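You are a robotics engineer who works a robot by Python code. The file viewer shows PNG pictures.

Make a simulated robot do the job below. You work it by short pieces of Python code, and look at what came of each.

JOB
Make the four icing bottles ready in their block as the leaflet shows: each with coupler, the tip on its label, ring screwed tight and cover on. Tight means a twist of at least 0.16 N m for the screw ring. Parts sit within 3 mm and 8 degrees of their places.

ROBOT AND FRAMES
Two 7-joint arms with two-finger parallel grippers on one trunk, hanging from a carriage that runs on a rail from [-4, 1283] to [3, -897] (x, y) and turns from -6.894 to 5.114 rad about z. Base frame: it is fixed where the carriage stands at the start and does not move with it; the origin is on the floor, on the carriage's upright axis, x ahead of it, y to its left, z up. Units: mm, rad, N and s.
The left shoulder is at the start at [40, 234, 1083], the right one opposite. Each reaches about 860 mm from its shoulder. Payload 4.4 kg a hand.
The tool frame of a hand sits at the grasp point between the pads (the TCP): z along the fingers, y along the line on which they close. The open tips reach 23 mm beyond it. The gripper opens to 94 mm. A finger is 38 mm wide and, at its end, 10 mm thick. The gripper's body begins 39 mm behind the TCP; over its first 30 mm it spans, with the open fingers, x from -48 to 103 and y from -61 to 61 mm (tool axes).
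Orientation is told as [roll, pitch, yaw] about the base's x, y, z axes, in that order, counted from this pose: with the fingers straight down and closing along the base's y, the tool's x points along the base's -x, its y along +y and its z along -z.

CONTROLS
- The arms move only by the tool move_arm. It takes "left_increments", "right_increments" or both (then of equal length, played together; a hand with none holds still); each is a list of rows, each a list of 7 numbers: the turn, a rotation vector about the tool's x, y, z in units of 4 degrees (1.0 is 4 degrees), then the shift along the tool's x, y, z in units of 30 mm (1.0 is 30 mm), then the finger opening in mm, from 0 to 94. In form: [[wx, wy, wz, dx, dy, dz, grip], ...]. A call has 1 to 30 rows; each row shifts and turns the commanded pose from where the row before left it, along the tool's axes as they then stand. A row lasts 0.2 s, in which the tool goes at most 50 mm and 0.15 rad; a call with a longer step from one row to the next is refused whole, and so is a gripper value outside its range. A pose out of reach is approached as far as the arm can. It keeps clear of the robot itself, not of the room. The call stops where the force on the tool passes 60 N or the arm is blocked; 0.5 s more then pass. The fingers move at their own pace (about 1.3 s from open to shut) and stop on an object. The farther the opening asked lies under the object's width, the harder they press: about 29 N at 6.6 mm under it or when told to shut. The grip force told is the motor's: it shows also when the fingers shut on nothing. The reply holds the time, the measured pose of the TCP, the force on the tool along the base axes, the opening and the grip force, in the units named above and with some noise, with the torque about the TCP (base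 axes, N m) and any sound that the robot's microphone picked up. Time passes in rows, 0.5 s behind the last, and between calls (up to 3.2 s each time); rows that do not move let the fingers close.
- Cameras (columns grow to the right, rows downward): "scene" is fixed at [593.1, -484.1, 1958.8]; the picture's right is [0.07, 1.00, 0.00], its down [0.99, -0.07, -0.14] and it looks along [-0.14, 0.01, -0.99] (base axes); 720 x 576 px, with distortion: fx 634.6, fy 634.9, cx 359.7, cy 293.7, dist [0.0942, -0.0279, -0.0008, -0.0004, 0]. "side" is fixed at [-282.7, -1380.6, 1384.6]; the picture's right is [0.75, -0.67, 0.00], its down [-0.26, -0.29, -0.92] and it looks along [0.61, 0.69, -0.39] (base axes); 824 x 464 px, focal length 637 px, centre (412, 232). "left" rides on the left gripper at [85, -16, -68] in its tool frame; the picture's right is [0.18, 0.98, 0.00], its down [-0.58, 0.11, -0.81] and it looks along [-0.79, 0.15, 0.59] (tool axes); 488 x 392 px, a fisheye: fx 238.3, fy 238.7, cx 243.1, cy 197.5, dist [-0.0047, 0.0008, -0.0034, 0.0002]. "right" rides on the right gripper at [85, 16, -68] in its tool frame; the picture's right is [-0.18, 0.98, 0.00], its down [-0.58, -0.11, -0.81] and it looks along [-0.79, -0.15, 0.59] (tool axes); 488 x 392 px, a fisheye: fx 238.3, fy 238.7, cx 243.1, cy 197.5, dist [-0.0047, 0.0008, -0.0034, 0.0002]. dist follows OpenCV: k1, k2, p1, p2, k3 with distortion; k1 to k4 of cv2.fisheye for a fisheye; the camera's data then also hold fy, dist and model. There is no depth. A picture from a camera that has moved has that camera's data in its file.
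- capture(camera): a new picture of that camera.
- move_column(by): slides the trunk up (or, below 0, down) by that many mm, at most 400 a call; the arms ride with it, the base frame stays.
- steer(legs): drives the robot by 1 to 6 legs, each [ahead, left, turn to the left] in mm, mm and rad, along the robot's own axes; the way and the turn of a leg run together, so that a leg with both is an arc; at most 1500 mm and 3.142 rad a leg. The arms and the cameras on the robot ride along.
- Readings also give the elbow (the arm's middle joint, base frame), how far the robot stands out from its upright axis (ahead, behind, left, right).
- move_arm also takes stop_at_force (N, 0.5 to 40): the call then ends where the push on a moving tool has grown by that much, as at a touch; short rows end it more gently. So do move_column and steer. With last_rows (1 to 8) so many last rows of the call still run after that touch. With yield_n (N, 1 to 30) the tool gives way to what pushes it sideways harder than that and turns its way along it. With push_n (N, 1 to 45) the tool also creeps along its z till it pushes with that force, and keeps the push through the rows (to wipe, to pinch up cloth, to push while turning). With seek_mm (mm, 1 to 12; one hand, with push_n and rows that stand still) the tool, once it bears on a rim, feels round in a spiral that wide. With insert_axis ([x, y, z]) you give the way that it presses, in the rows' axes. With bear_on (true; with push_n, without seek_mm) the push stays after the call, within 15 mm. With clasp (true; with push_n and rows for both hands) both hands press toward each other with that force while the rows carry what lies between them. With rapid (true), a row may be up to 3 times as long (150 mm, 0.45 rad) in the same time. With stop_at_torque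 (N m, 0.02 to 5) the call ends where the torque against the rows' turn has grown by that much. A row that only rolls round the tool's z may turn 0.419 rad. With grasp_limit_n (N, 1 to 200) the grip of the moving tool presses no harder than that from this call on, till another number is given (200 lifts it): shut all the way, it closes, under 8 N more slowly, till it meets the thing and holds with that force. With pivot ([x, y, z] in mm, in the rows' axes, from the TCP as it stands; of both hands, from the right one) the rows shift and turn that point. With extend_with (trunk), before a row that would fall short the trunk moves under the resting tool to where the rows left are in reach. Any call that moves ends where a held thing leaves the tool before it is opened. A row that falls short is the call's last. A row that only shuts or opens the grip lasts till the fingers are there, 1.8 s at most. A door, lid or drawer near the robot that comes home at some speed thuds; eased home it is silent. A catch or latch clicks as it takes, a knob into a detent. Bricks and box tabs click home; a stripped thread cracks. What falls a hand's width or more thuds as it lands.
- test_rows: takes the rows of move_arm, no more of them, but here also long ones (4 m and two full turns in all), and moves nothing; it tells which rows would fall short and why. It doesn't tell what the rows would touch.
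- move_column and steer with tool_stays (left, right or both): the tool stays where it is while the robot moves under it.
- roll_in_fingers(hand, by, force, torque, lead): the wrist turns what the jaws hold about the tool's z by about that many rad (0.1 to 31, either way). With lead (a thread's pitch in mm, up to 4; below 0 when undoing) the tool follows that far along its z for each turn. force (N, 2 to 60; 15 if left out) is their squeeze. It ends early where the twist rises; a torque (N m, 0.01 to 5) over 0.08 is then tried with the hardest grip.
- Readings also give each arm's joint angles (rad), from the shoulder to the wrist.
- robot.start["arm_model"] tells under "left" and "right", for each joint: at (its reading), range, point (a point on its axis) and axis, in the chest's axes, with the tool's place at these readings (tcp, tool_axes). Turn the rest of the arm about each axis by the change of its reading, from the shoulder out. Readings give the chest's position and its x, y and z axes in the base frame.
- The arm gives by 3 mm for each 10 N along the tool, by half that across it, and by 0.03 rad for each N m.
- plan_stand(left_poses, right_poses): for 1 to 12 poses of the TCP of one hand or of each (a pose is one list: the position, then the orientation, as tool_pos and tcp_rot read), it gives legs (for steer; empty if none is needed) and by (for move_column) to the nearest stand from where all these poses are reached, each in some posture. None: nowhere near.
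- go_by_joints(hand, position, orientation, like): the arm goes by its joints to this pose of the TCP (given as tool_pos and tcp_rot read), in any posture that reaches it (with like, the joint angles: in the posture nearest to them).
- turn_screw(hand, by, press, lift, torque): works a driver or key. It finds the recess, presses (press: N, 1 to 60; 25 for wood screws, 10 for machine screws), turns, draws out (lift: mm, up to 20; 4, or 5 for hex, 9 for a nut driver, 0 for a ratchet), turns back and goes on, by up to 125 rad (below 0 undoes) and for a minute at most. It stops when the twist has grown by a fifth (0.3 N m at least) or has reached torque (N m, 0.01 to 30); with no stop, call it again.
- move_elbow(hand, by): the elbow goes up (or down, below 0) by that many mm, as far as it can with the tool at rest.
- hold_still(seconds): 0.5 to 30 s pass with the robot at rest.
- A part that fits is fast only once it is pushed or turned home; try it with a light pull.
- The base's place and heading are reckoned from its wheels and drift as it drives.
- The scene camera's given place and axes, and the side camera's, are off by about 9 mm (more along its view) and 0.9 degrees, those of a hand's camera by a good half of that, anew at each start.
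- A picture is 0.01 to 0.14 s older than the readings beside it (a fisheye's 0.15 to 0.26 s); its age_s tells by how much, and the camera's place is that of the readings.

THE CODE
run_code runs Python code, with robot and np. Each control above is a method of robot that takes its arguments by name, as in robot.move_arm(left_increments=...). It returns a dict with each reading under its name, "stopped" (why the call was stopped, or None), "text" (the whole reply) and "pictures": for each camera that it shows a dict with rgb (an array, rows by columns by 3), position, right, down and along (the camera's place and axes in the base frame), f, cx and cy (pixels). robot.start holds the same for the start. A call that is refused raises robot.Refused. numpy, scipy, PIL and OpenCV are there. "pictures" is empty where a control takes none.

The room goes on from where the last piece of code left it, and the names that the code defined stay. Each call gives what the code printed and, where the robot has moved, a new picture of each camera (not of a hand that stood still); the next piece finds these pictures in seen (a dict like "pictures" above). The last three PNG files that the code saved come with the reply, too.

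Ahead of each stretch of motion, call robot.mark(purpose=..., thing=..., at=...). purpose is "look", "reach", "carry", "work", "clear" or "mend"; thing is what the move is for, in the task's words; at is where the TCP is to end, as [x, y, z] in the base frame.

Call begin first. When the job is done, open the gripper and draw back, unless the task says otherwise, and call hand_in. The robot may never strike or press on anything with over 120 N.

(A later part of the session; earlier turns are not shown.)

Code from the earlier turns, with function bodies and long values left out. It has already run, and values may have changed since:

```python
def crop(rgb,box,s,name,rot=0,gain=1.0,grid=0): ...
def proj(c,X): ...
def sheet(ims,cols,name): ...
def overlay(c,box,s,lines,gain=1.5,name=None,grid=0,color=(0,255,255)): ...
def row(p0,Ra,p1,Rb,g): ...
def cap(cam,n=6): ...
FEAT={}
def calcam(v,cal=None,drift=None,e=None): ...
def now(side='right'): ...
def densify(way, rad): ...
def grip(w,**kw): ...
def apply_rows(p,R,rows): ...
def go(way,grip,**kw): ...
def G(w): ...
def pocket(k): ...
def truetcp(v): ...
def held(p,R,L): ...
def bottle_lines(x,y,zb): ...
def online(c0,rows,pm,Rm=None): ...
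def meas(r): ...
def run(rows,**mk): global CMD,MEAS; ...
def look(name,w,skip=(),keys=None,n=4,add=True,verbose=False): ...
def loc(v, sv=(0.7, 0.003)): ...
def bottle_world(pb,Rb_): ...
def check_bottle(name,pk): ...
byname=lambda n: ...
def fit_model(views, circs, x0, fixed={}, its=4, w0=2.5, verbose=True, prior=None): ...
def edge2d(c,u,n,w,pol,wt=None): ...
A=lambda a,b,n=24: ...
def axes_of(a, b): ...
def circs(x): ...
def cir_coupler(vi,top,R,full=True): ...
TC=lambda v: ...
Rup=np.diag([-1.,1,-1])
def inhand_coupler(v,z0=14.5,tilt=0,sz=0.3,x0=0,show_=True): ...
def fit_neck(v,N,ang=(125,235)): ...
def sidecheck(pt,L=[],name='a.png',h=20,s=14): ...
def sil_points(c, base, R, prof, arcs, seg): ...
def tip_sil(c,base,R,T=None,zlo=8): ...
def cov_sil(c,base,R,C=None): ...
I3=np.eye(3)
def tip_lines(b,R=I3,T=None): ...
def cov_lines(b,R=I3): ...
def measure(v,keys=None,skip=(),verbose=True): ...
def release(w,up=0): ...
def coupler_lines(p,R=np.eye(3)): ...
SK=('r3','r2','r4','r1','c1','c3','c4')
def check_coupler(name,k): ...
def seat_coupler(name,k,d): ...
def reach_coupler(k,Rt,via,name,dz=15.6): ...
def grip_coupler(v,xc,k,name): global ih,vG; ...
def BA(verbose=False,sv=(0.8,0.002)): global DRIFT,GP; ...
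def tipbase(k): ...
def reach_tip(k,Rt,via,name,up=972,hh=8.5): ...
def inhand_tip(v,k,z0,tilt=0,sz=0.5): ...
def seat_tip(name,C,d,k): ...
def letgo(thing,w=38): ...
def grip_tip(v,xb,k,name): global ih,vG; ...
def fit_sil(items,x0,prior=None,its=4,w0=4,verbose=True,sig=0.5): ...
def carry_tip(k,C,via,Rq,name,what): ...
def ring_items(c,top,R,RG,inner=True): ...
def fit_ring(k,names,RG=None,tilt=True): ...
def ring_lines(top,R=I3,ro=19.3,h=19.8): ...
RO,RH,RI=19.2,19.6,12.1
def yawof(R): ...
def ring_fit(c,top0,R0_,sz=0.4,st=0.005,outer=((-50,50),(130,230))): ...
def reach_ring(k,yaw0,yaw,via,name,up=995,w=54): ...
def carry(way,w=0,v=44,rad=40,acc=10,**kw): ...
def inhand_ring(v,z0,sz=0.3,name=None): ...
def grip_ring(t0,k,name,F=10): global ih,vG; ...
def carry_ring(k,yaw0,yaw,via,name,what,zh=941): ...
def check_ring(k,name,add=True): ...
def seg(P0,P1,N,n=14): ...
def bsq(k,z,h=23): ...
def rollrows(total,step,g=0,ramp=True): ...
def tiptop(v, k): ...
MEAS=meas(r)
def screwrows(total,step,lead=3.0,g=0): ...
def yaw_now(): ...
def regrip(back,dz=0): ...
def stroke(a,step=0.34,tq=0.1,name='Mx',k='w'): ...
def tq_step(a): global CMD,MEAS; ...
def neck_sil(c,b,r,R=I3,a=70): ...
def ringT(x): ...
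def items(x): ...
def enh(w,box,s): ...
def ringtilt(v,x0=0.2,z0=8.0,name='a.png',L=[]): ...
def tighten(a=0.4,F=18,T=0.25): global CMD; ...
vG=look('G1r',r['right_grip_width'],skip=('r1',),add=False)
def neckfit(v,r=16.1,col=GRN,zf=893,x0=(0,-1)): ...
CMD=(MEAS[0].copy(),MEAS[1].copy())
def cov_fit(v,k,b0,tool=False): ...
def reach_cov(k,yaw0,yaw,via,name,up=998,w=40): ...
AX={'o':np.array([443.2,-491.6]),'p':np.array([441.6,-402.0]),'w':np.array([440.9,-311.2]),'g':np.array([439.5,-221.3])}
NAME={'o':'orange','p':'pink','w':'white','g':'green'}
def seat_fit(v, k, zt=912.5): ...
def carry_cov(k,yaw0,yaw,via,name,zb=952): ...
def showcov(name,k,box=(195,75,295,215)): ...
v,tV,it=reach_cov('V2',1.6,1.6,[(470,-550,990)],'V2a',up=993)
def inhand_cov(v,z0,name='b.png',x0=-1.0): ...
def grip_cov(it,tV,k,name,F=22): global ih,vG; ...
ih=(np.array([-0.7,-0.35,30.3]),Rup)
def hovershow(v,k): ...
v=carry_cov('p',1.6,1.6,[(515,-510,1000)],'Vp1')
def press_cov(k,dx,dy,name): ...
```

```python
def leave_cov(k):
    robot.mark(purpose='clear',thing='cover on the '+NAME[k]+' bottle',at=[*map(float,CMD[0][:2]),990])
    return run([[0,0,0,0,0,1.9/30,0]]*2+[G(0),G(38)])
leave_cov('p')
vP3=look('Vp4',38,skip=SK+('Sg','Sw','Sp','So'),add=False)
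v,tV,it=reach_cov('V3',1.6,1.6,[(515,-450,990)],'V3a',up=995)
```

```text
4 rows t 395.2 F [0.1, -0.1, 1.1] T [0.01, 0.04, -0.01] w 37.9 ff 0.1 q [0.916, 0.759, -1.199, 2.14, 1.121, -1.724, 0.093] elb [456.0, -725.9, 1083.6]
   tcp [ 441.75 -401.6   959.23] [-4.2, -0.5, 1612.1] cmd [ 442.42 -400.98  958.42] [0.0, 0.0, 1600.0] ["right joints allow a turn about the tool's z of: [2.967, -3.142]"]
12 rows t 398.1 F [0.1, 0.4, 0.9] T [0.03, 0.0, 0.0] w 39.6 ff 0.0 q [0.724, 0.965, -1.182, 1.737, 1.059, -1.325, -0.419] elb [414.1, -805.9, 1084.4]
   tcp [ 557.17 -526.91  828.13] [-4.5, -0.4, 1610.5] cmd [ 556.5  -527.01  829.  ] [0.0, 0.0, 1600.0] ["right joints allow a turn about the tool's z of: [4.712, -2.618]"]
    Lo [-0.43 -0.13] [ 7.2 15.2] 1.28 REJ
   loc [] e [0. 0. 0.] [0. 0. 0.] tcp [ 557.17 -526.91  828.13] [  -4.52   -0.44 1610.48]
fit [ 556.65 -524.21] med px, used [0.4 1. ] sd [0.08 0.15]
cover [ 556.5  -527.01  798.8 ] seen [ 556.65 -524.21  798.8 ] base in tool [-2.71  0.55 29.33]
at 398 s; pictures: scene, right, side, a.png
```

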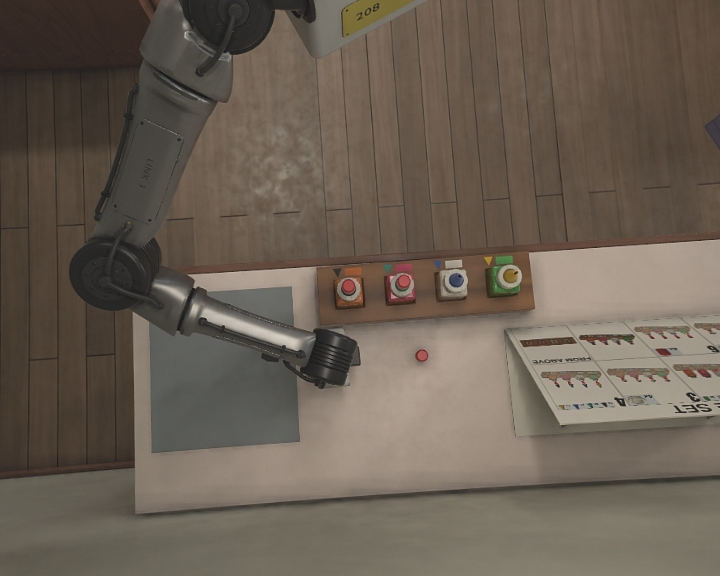

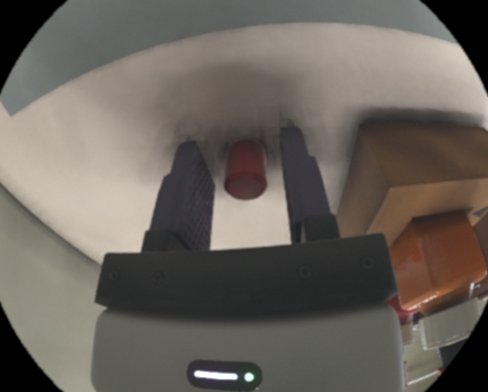

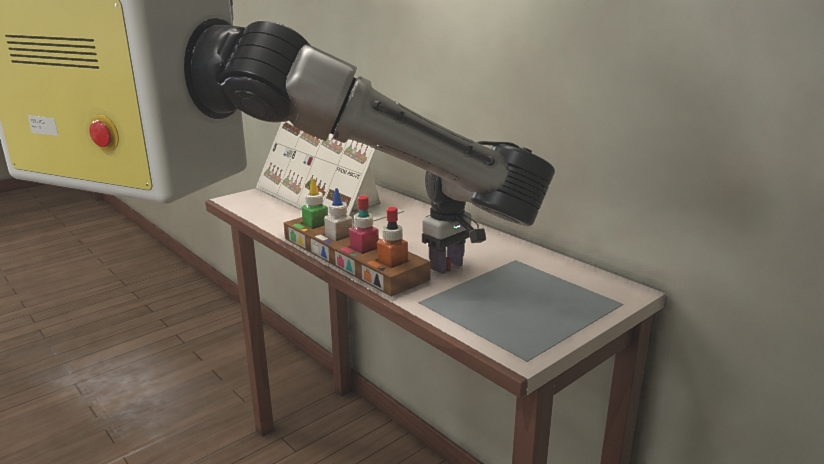

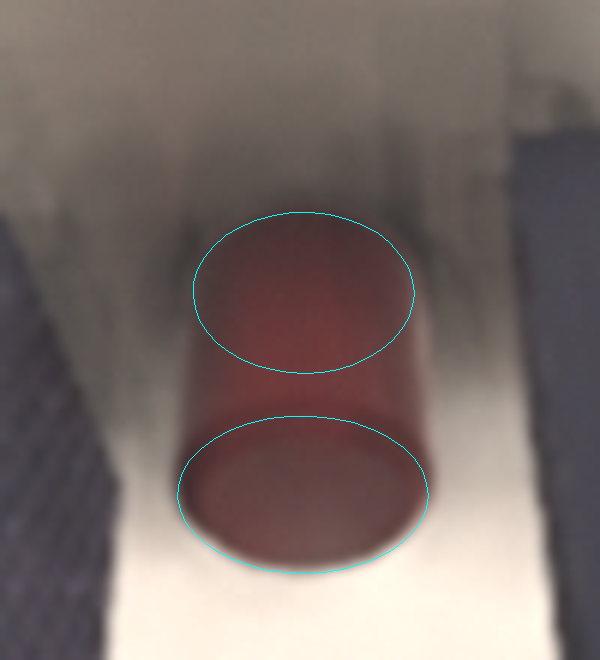

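```python
grip_cov(it+[0.6,0,0],tV,'V3','V3b')
v=carry_cov('w',1.6,1.6,[(525,-420,1000)],'Vw1'); t=hovershow(v,'w')
```

```text
2 rows t 399.4 F [0.2, 0.4, 0.3] T [0.01, 0.04, -0.02] w 20.9 ff 19.9 q [0.726, 0.962, -1.18, 1.742, 1.058, -1.33, -0.414] elb [414.7, -807.5, 1083.6]
   tcp [ 556.19 -524.99  828.61] [-4.2, -0.9, 1609.4] cmd [ 555.54 -524.93  829.44] [0.0, 0.0, 1600.0] ["right joints allow a turn about the tool's z of: [4.712, -2.618]"]
   loc [] e [0. 0. 0.] [0. 0. 0.] tcp [ 556.19 -524.99  828.61] [  -4.16   -0.92 1609.39]
cover in hand [-0.15 -0.35 29.81] (0.05400715745995441, 1.0)
14 rows t 402.4 F [-0.1, 0.5, 0.9] T [-0.01, 0.0, -0.04] w 20.9 ff 19.4 q [1.101, 0.536, -1.325, 1.967, 1.197, -1.717, 0.192] elb [486.5, -633.1, 1104.3]
   tcp [ 440.02 -311.67  981.26] [0.1, -0.3, 1610.0] cmd [ 440.55 -311.36  981.81] [0.0, 0.0, 1600.0] ["right joints allow a turn about the tool's z of: [2.967, -3.316]"]
    Lw [0.28 0.26] [ 7.2 15.2] 0.13 
    V4 [0.68 0.98] [0.14 1.  ] 
expected ring top in tool [-0.41 -0.9  68.76]
fit [-0.36 -0.93] med px, used [0.44 0.93] sd [0.12 0.17]
fitted [-0.36 -0.93 68.76]
at 402 s; pictures: scene, right, side, b.png, a.png
```

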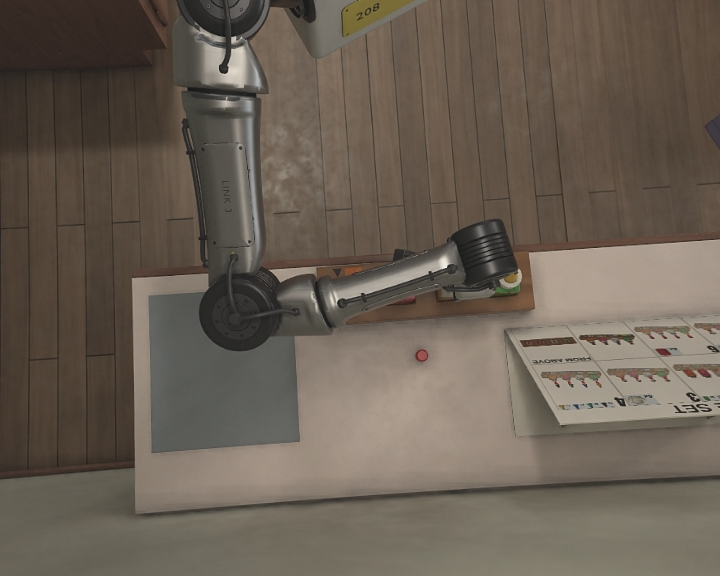

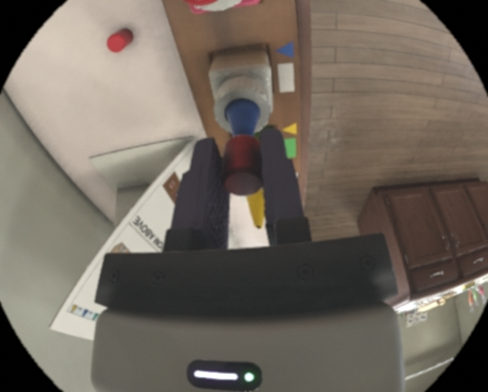

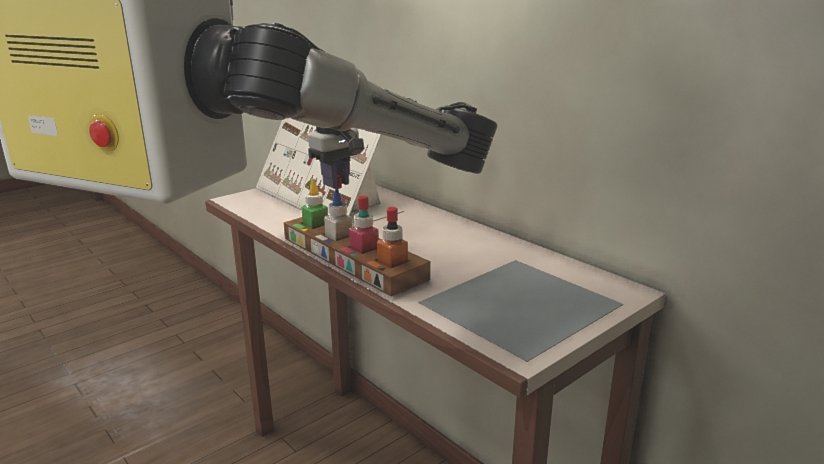

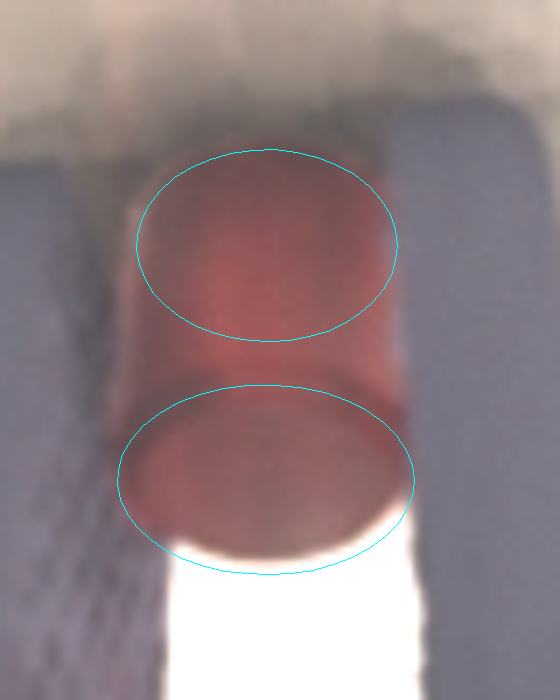

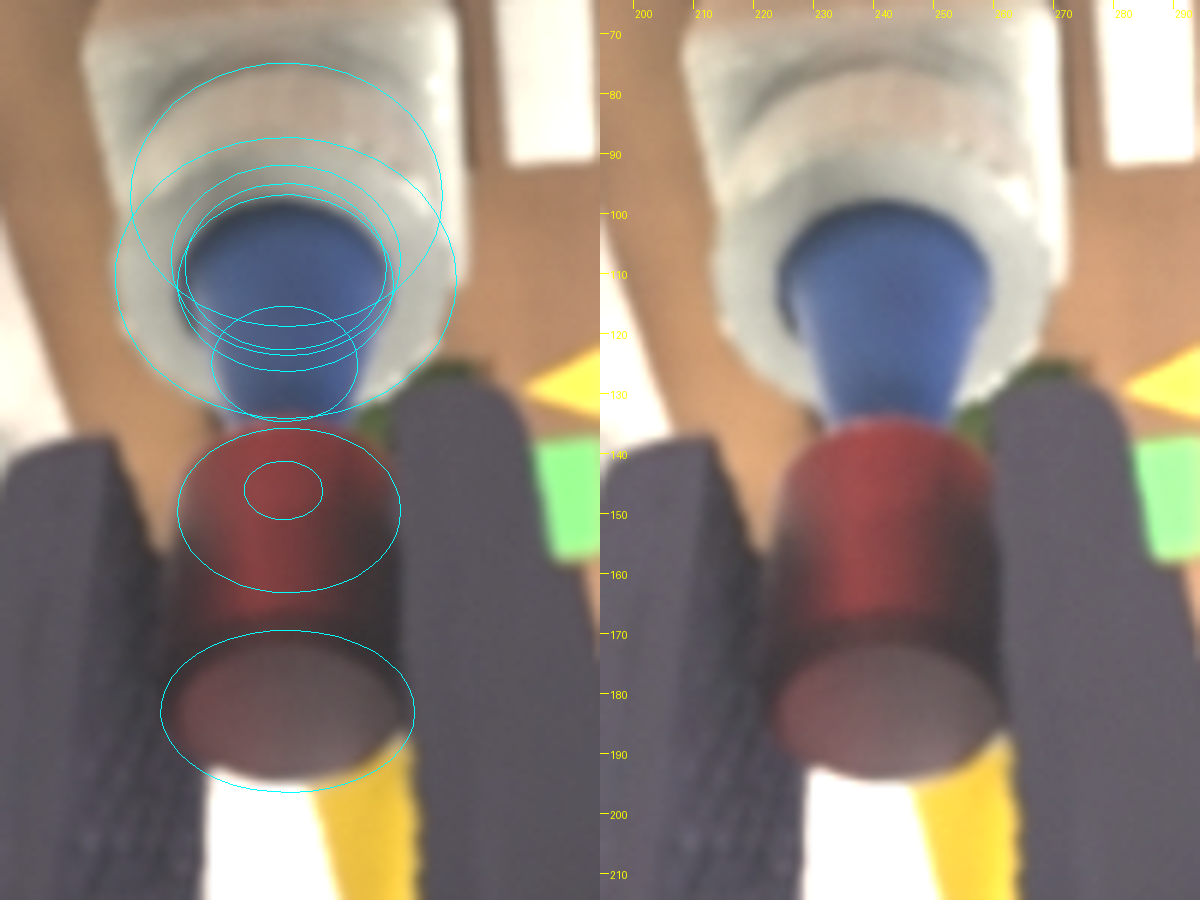

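```python
vW1=v
vW=press_cov('w',-1.0,-0.1,'Vw2')
```

```text
12 rows t 405.3 F [0.0, 0.7, 1.2] T [0.11, -0.06, -0.01] w 20.9 ff 19.9 q [1.068, 0.534, -1.346, 1.943, 1.154, -1.681, 0.173] elb [478.8, -635.0, 1095.6]
   tcp [ 439.26 -310.32  958.39] [-0.6, -3.7, 1609.1] cmd [ 440.63 -310.36  958.38] [0.0, 0.0, 1600.0] ["right joints allow a turn about the tool's z of: [2.967, -3.316]", 'heard: snap', "stopped in row 12 (right hand): the force on the tool changed by as much as was asked; the commanded pose now lies on the row's line, as far along as the tool got"]
expected ring top in tool [ 1.11 -1.58 45.88] cover bottom z 928.5724620303877
5 rows t 406.3 F [0.4, 0.5, -2.9] T [0.1, -0.05, 0.02] w 20.9 ff 19.4 q [1.072, 0.534, -1.342, 1.943, 1.159, -1.684, 0.175] elb [482.5, -635.3, 1097.8]
   tcp [ 439.66 -310.46  961.19] [0.4, -2.3, 1608.4] cmd [ 440.63 -310.36  961.78] [0.0, 0.0, 1600.0] ["right joints allow a turn about the tool's z of: [2.967, -3.316]"]
mean force on the pull [0.34, 0.32, -2.45]
at 406 s; pictures: scene, right, side, a.png, b.png
```

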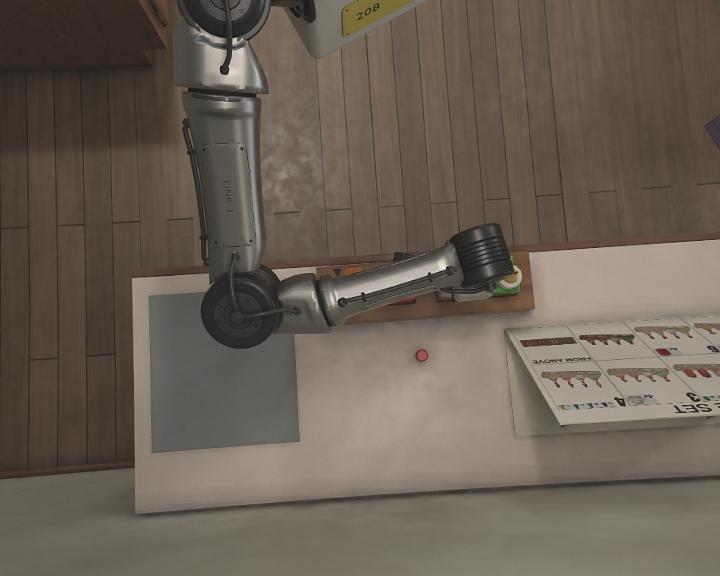

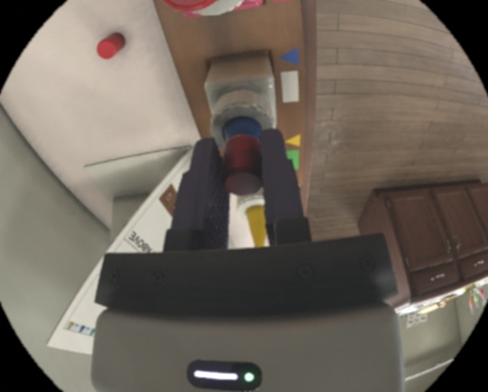

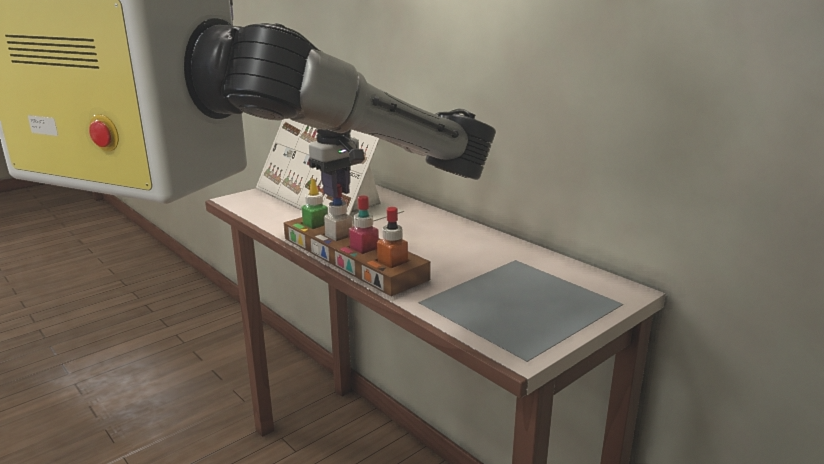

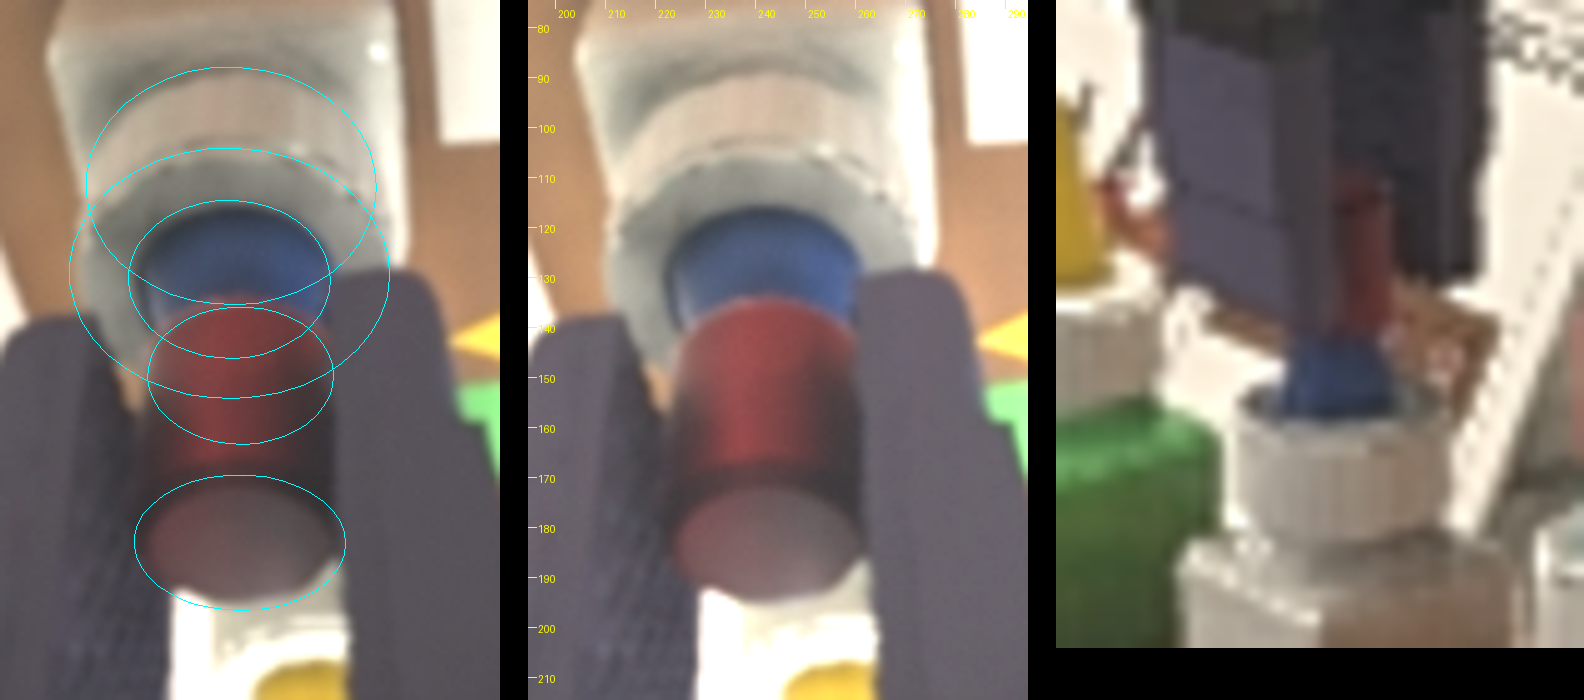

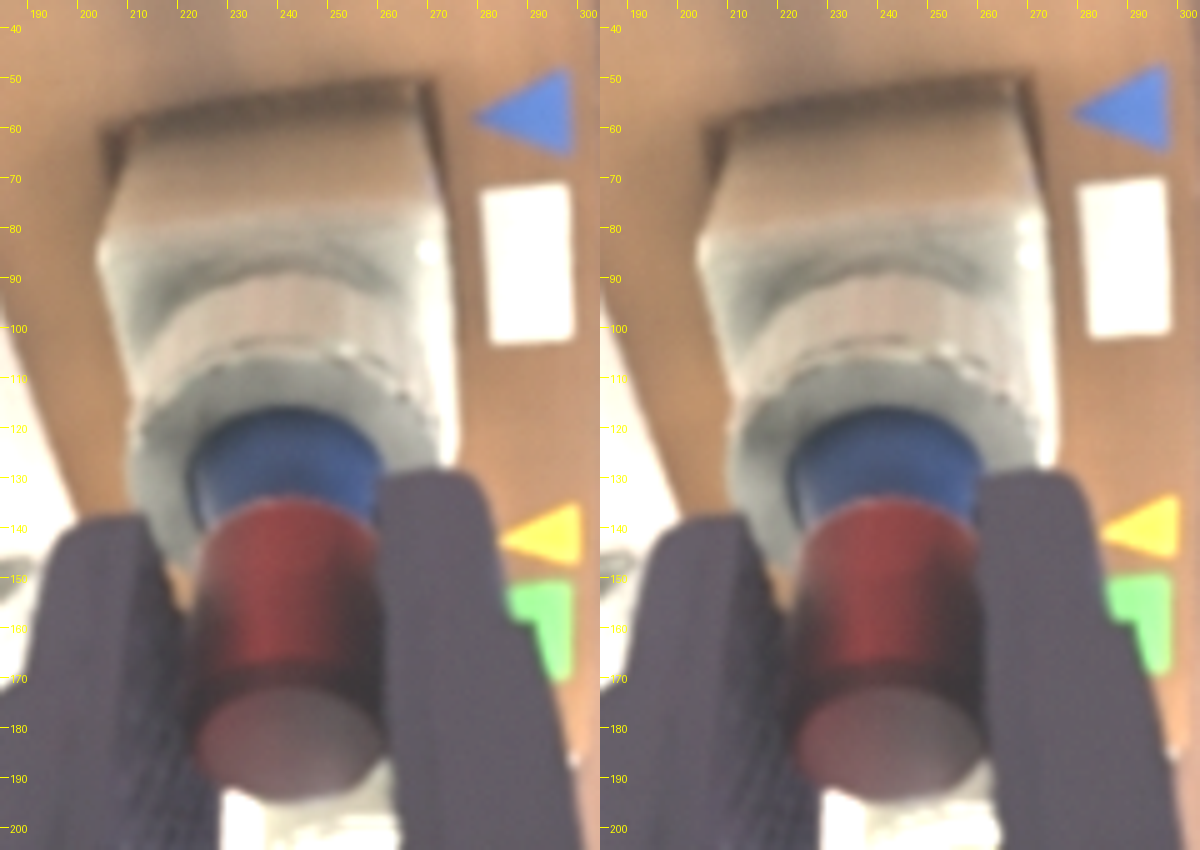

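```python
leave_cov('w')
vW3=look('Vw4',38,skip=SK+('Sg','Sw','Sp','So'),add=False)
v,tV,it=reach_cov('V4',1.6,1.6,[(525,-345,992)],'V4a',up=996)
```

```text
4 rows t 407.6 F [0.3, 0.3, -0.4] T [0.02, -0.02, 0.04] w 37.7 ff 0.1 q [1.068, 0.536, -1.346, 1.944, 1.154, -1.681, 0.173] elb [479.9, -636.8, 1094.3]
   tcp [ 439.35 -312.19  958.73] [0.1, -1.0, 1608.8] cmd [ 440.63 -310.36  957.98] [0.0, 0.0, 1600.0] ["right joints allow a turn about the tool's z of: [2.967, -3.316]"]
12 rows t 410.8 F [0.8, -0.5, 0.2] T [0.0, 0.0, 0.0] w 39.8 ff 0.0 q [0.946, 0.606, -1.37, 1.508, 1.072, -1.377, -0.264] elb [463.8, -670.7, 1068.5]
   tcp [ 559.11 -367.18  828.63] [0.8, 1.3, 1610.9] cmd [ 559.47 -368.32  829.  ] [0.0, 0.0, 1600.0] ["right joints allow a turn about the tool's z of: [4.189, -2.793]"]
   loc [] e [0. 0. 0.] [0. 0. 0.] tcp [ 559.11 -367.18  828.63] [   0.82    1.28 1610.9 ]
fit [ 560.4  -364.96] med px, used [0.37 1.  ] sd [0.08 0.13]
cover [ 559.47 -368.32  798.8 ] seen [ 560.4  -364.96  798.8 ] base in tool [-2.21 -1.4  29.83]
at 411 s; pictures: scene, right, side, a.png
```

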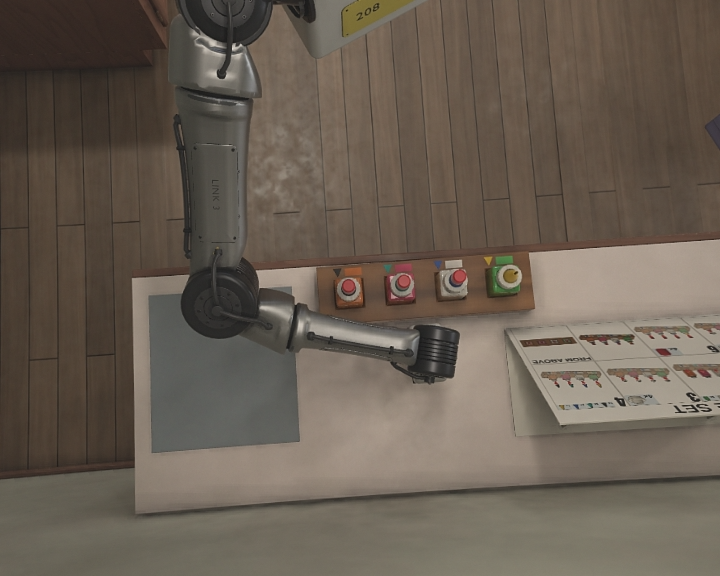

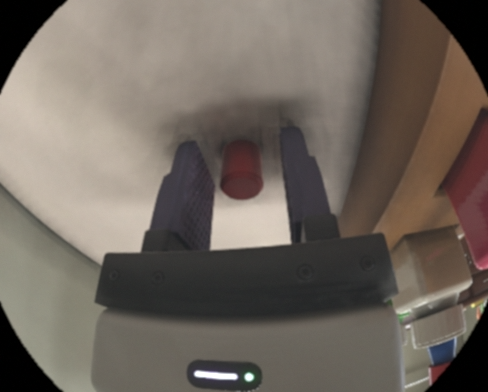

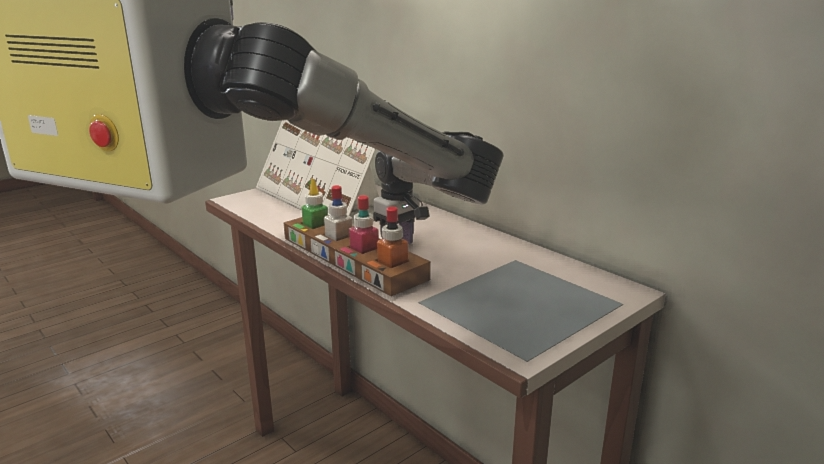

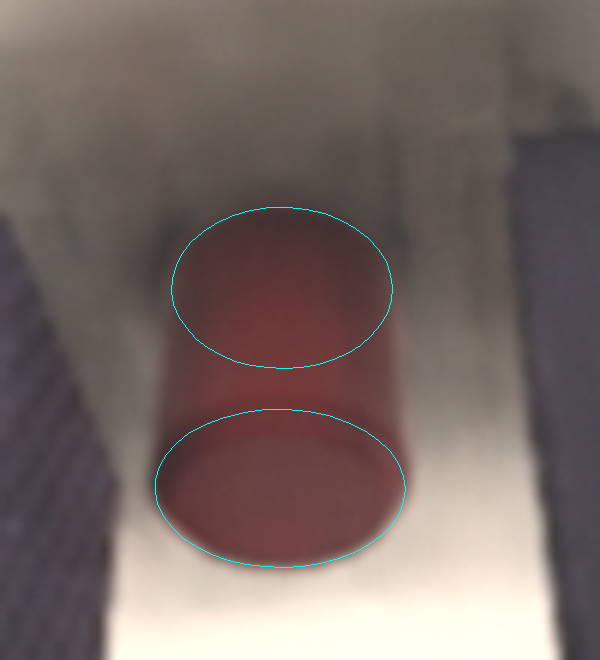

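```python
grip_cov(it+[0.4,0,0],tV,'V4','V4b')
v=carry_cov('g',1.6,1.6,[(528,-305,1000)],'Vg1'); t=hovershow(v,'g'); vG1_=v
```

```text
2 rows t 412.2 F [-0.2, 0.6, -0.6] T [0.01, 0.02, -0.01] w 20.6 ff 20.2 q [0.948, 0.6, -1.368, 1.501, 1.072, -1.377, -0.267] elb [464.5, -666.9, 1068.3]
   tcp [ 559.09 -365.68  828.42] [0.6, 1.5, 1611.8] cmd [ 560.47 -366.48  829.19] [0.0, 0.0, 1600.0] ["right joints allow a turn about the tool's z of: [4.189, -2.793]"]
   loc [] e [0. 0. 0.] [0. 0. 0.] tcp [ 559.09 -365.68  828.42] [   0.58    1.48 1611.85]
cover in hand [-1.28 -0.35 29.61] (0.19567628720929067, 1.0)
13 rows t 415.2 F [-0.2, 0.5, 0.2] T [0.03, -0.01, -0.02] w 20.6 ff 19.7 q [1.145, 0.304, -1.342, 1.719, 1.182, -1.717, 0.176] elb [477.6, -543.4, 1108.2]
   tcp [ 436.74 -223.5   980.14] [0.6, 2.3, 1611.3] cmd [ 439.19 -222.59  981.61] [0.0, 0.0, 1600.0] ["right joints allow a turn about the tool's z of: [2.967, -3.142]"]
    Lg [ 0.05 -0.42] [ 7.1 15. ] 0.08 
expected ring top in tool [-2.24 -2.88 67.64]
fit [-1.99 -3.22] med px, used [0.31 1.  ] sd [0.11 0.15]
fitted [-1.99 -3.22 67.64]
at 415 s; pictures: scene, right, side, b.png, a.png
```

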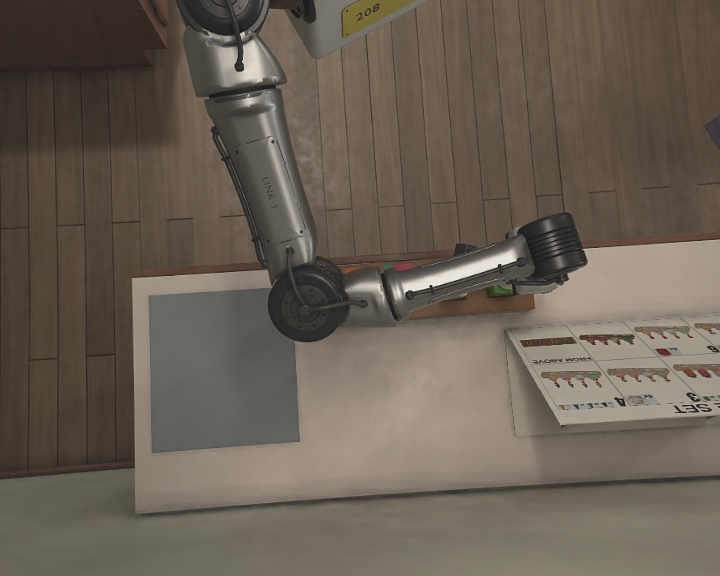

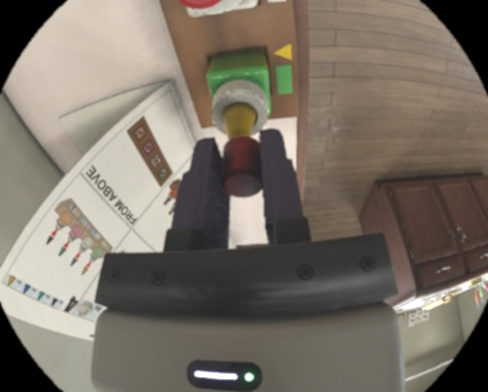

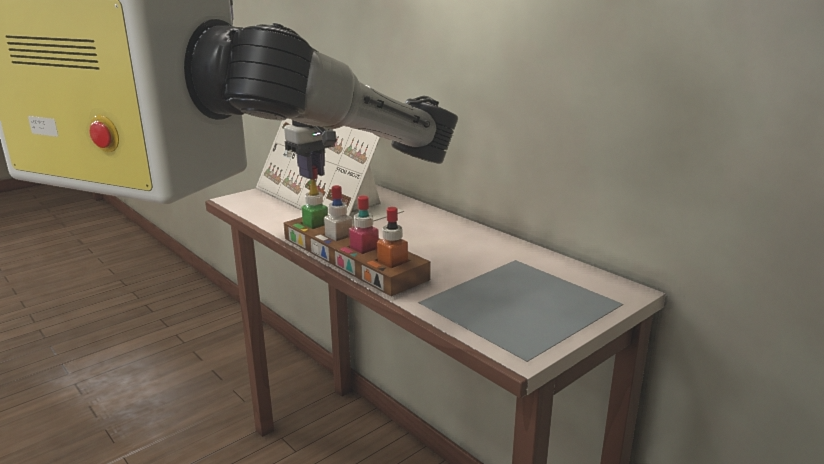

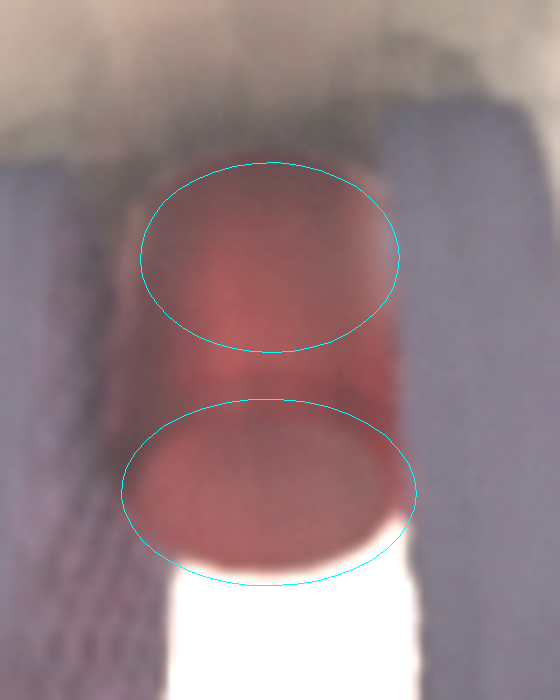

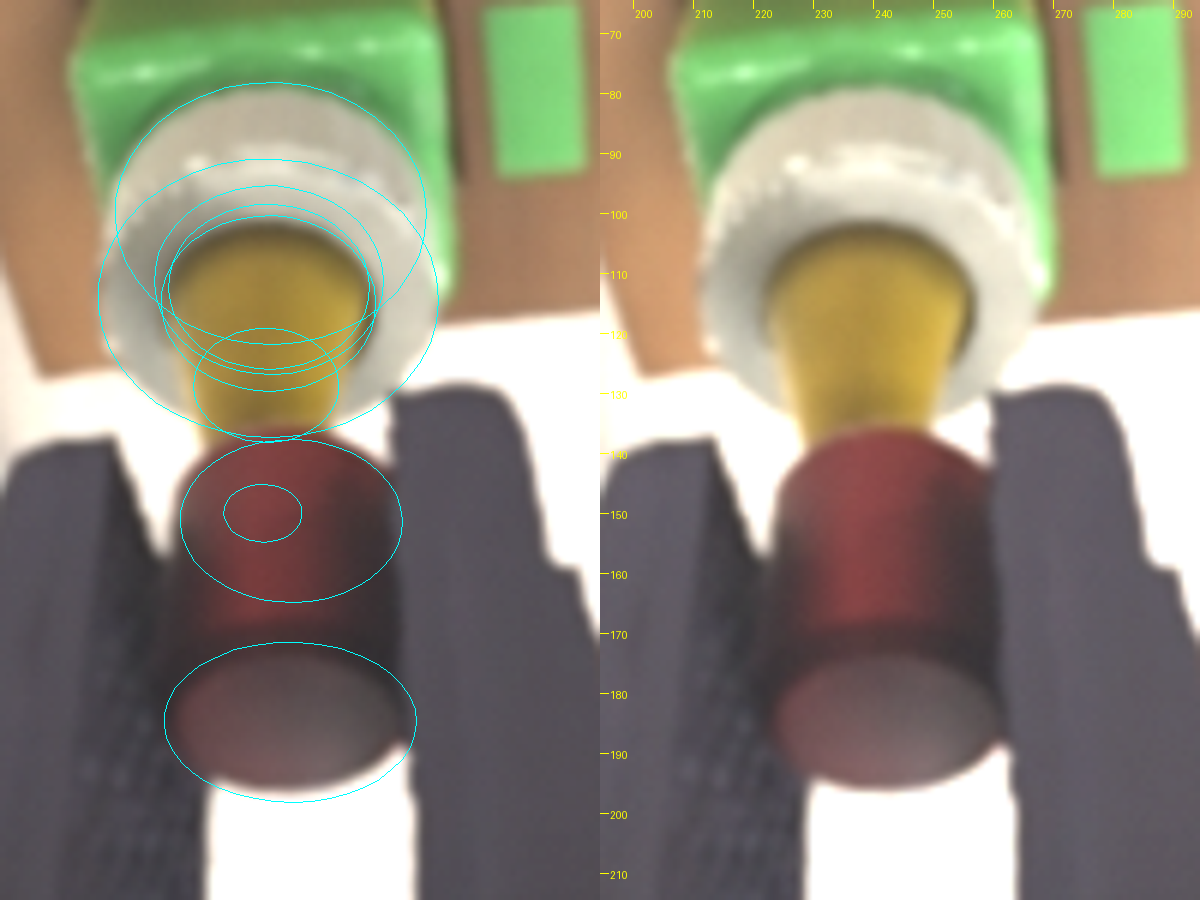

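```python
s_=cap('side',24); sc=calcam(s_)
ims=[];ims2=[]
for k in 'gwpo':
    C=np.r_[AX[k],912.5]; u=proj(sc,C-[0,0,8])[0]; ui=np.round(u).astype(int); box=(ui[0]-16,ui[1]-18,ui[0]+16,ui[1]+18)
    L=ring_lines(C,I3,RO,RH)
    ims.append(overlay(sc,box,14,L,gain=1.1)); ims2.append(crop(s_['rgb'],box,14,None,gain=1.1))
sheet(ims+ims2,4,'a.png')
# heights along the near side of each ring, from colour edges
from scipy.ndimage import map_coordinates
for k in 'gwpo':
    C=np.r_[AX[k],0]; d=sc['position']-C; d[2]=0; d/=np.linalg.norm(d); e=np.array([-d[1],d[0],0])
    zs=np.arange(880,926,1.0); prof=0
    for a in np.radians([-20,-10,0,10,20]):
        P=np.array([C+(d*np.cos(a)+e*np.sin(a))*18.9+[0,0,z] for z in zs]); uv=proj(sc,P)
        prof=prof+np.stack([map_coordinates(s_['f32'][...,i],[uv[:,1],uv[:,0]],order=3) for i in range(3)],1)/5
    sat=prof.max(1)-prof.min(1); print(k,'sat',np.round(sat).astype(int).tolist()); print(k,'lum',np.round(prof.mean(1)).astype(int).tolist())
```

```text
g sat [47, 47, 47, 46, 45, 43, 42, 40, 38, 35, 33, 30, 26, 23, 20, 19, 20, 21, 22, 22, 23, 23, 23, 23, 23, 23, 23, 23, 23, 23, 23, 23, 23, 25, 27, 31, 36, 42, 48, 54, 60, 64, 67, 69, 71, 71]
g lum [90, 93, 92, 88, 84, 79, 76, 73, 72, 70, 70, 73, 80, 90, 102, 111, 115, 115, 115, 114, 115, 116, 116, 117, 117, 117, 118, 119, 122, 126, 128, 130, 136, 144, 142, 123, 97, 78, 70, 71, 77, 83, 87, 89, 89, 90]
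w sat [27, 25, 24, 23, 22, 21, 20, 19, 18, 18, 17, 18, 18, 19, 20, 21, 22, 22, 23, 23, 23, 24, 24, 25, 25, 25, 25, 25, 25, 24, 23, 21, 18, 14, 8, 2, 5, 13, 20, 25, 29, 31, 32, 32, 31, 30]
w lum [127, 130, 136, 138, 131, 121, 113, 109, 107, 104, 103, 102, 103, 103, 104, 106, 108, 109, 108, 108, 108, 109, 109, 110, 111, 111, 110, 110, 111, 114, 121, 131, 143, 150, 145, 123, 90, 63, 54, 56, 61, 64, 65, 65, 65, 64]
p sat [66, 66, 66, 65, 64, 62, 59, 57, 55, 52, 48, 43, 37, 33, 29, 26, 23, 22, 21, 21, 21, 21, 21, 21, 21, 21, 21, 21, 21, 21, 21, 21, 19, 17, 13, 12, 11, 17, 24, 31, 35, 39, 41, 42, 42, 41]
p lum [88, 91, 92, 91, 87, 81, 77, 74, 72, 70, 68, 66, 70, 83, 98, 108, 110, 108, 107, 106, 106, 107, 107, 108, 108, 109, 108, 109, 114, 120, 121, 121, 137, 164, 172, 144, 104, 73, 59, 59, 66, 72, 74, 74, 73, 73]
o sat [79, 79, 79, 77, 73, 68, 63, 58, 53, 49, 45, 41, 37, 32, 28, 24, 21, 19, 18, 18, 18, 18, 18, 18, 18, 18, 18, 18, 18, 19, 19, 20, 20, 20, 19, 17, 14, 11, 8, 6, 4, 3, 3, 3, 3, 3]
o lum [99, 101, 99, 94, 87, 77, 69, 65, 64, 62, 59, 56, 58, 70, 87, 102, 110, 111, 108, 107, 107, 107, 107, 108, 108, 108, 109, 109, 109, 109, 111, 116, 130, 154, 177, 171, 126, 74, 43, 33, 37, 44, 46, 45, 45, 45]
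at 415 s; pictures: a.png
```

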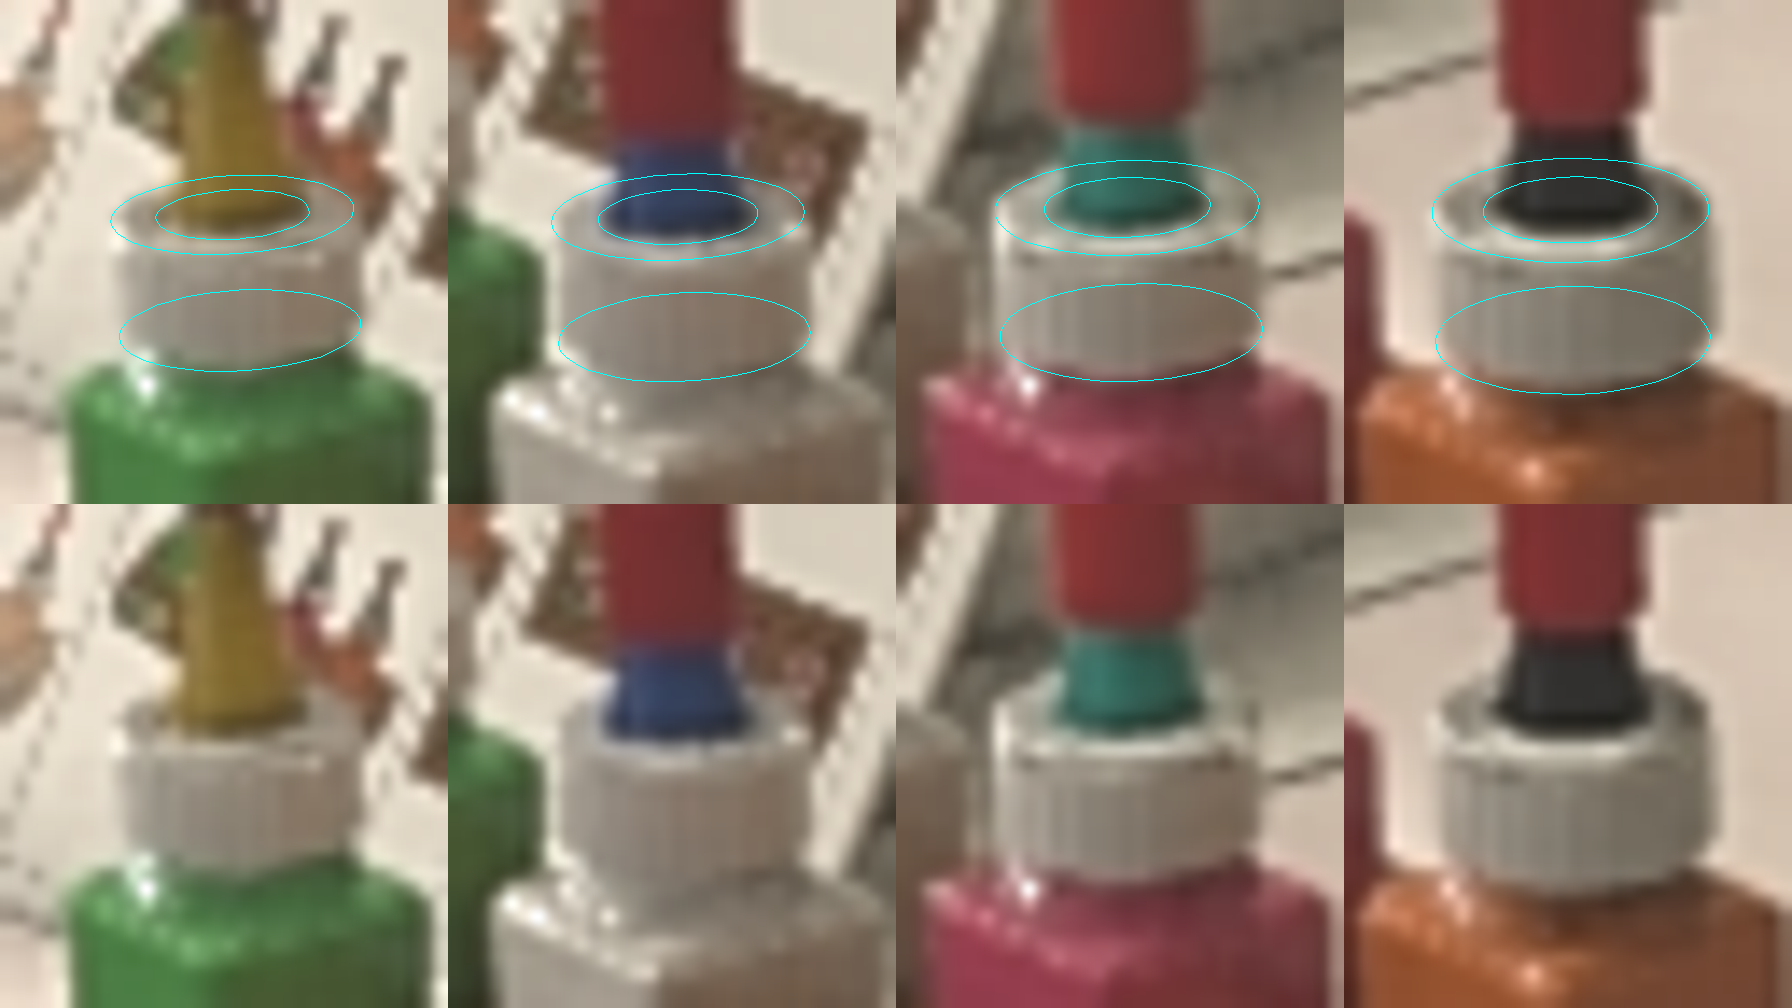

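```python
def press_cov(k,dx,dy,name):
    robot.mark(purpose='work',thing='cover on the '+NAME[k]+' bottle, press home and try with a light pull',at=[*map(float,(CMD[0]+CMD[1]@[dx,dy,0])[:2]),958.0])
    zb=MEAS[0][2]-ih[0][2]; fast=zb-932.5
    rows=[[0,0,0,dx/30,dy/30,1.0/30,0]]+[[0,0,0,0,0,(fast-1.0)/4/30,0]]*4+[[0,0,0,0,0,1.6/30,0]]*8
    r=run(rows,stop_at_force=7)
    vA=showcov(name+'a',k)
    if 'snap' not in r['text']: return None
    r=run([[0,0,0,0,0,-1.7/30,0]]*2+[G(0)]*3); print('mean force on the pull',r['right_mean force'])
    vB=look(name+'b',21,skip=SK+('Sg','Sw','Sp','So'),add=False)
    sheet([crop(w['rgb'],(185,35,305,205),5,None,gain=1.7,grid=10) for w in (vA,vB)],2,'b.png')
    return vA,vB
vGr=press_cov('g',-1.3,-2.5,'Vg2')
```

```text
13 rows t 418.2 F [-0.6, 1.3, 1.1] T [0.03, 0.03, -0.01] w 20.6 ff 19.5 q [1.115, 0.3, -1.361, 1.686, 1.147, -1.679, 0.154] elb [477.5, -545.6, 1098.8]
   tcp [ 439.5  -220.95  957.25] [2.9, -0.8, 1611.8] cmd [ 441.65 -221.22  957.27] [0.0, 0.0, 1600.0] ["right joints allow a turn about the tool's z of: [2.967, -3.142]", 'heard: snap', "stopped in row 12 (right hand): the force on the tool changed by as much as was asked; the commanded pose now lies on the row's line, as far along as the tool got"]
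expected ring top in tool [ 0.38 -0.11 44.75] cover bottom z 927.6369332942536
5 rows t 419.2 F [0.1, 0.7, -1.4] T [0.05, 0.04, 0.01] w 20.6 ff 19.9 q [1.117, 0.302, -1.358, 1.688, 1.148, -1.682, 0.152] elb [477.5, -545.6, 1098.8]
   tcp [ 440.22 -222.66  958.15] [1.1, 0.0, 1611.7] cmd [ 441.65 -221.22  960.67] [0.0, 0.0, 1600.0] ["right joints allow a turn about the tool's z of: [2.967, -3.142]"]
mean force on the pull [-0.2, 0.48, -2.16]
at 419 s; pictures: scene, right, side, a.png, b.png
```

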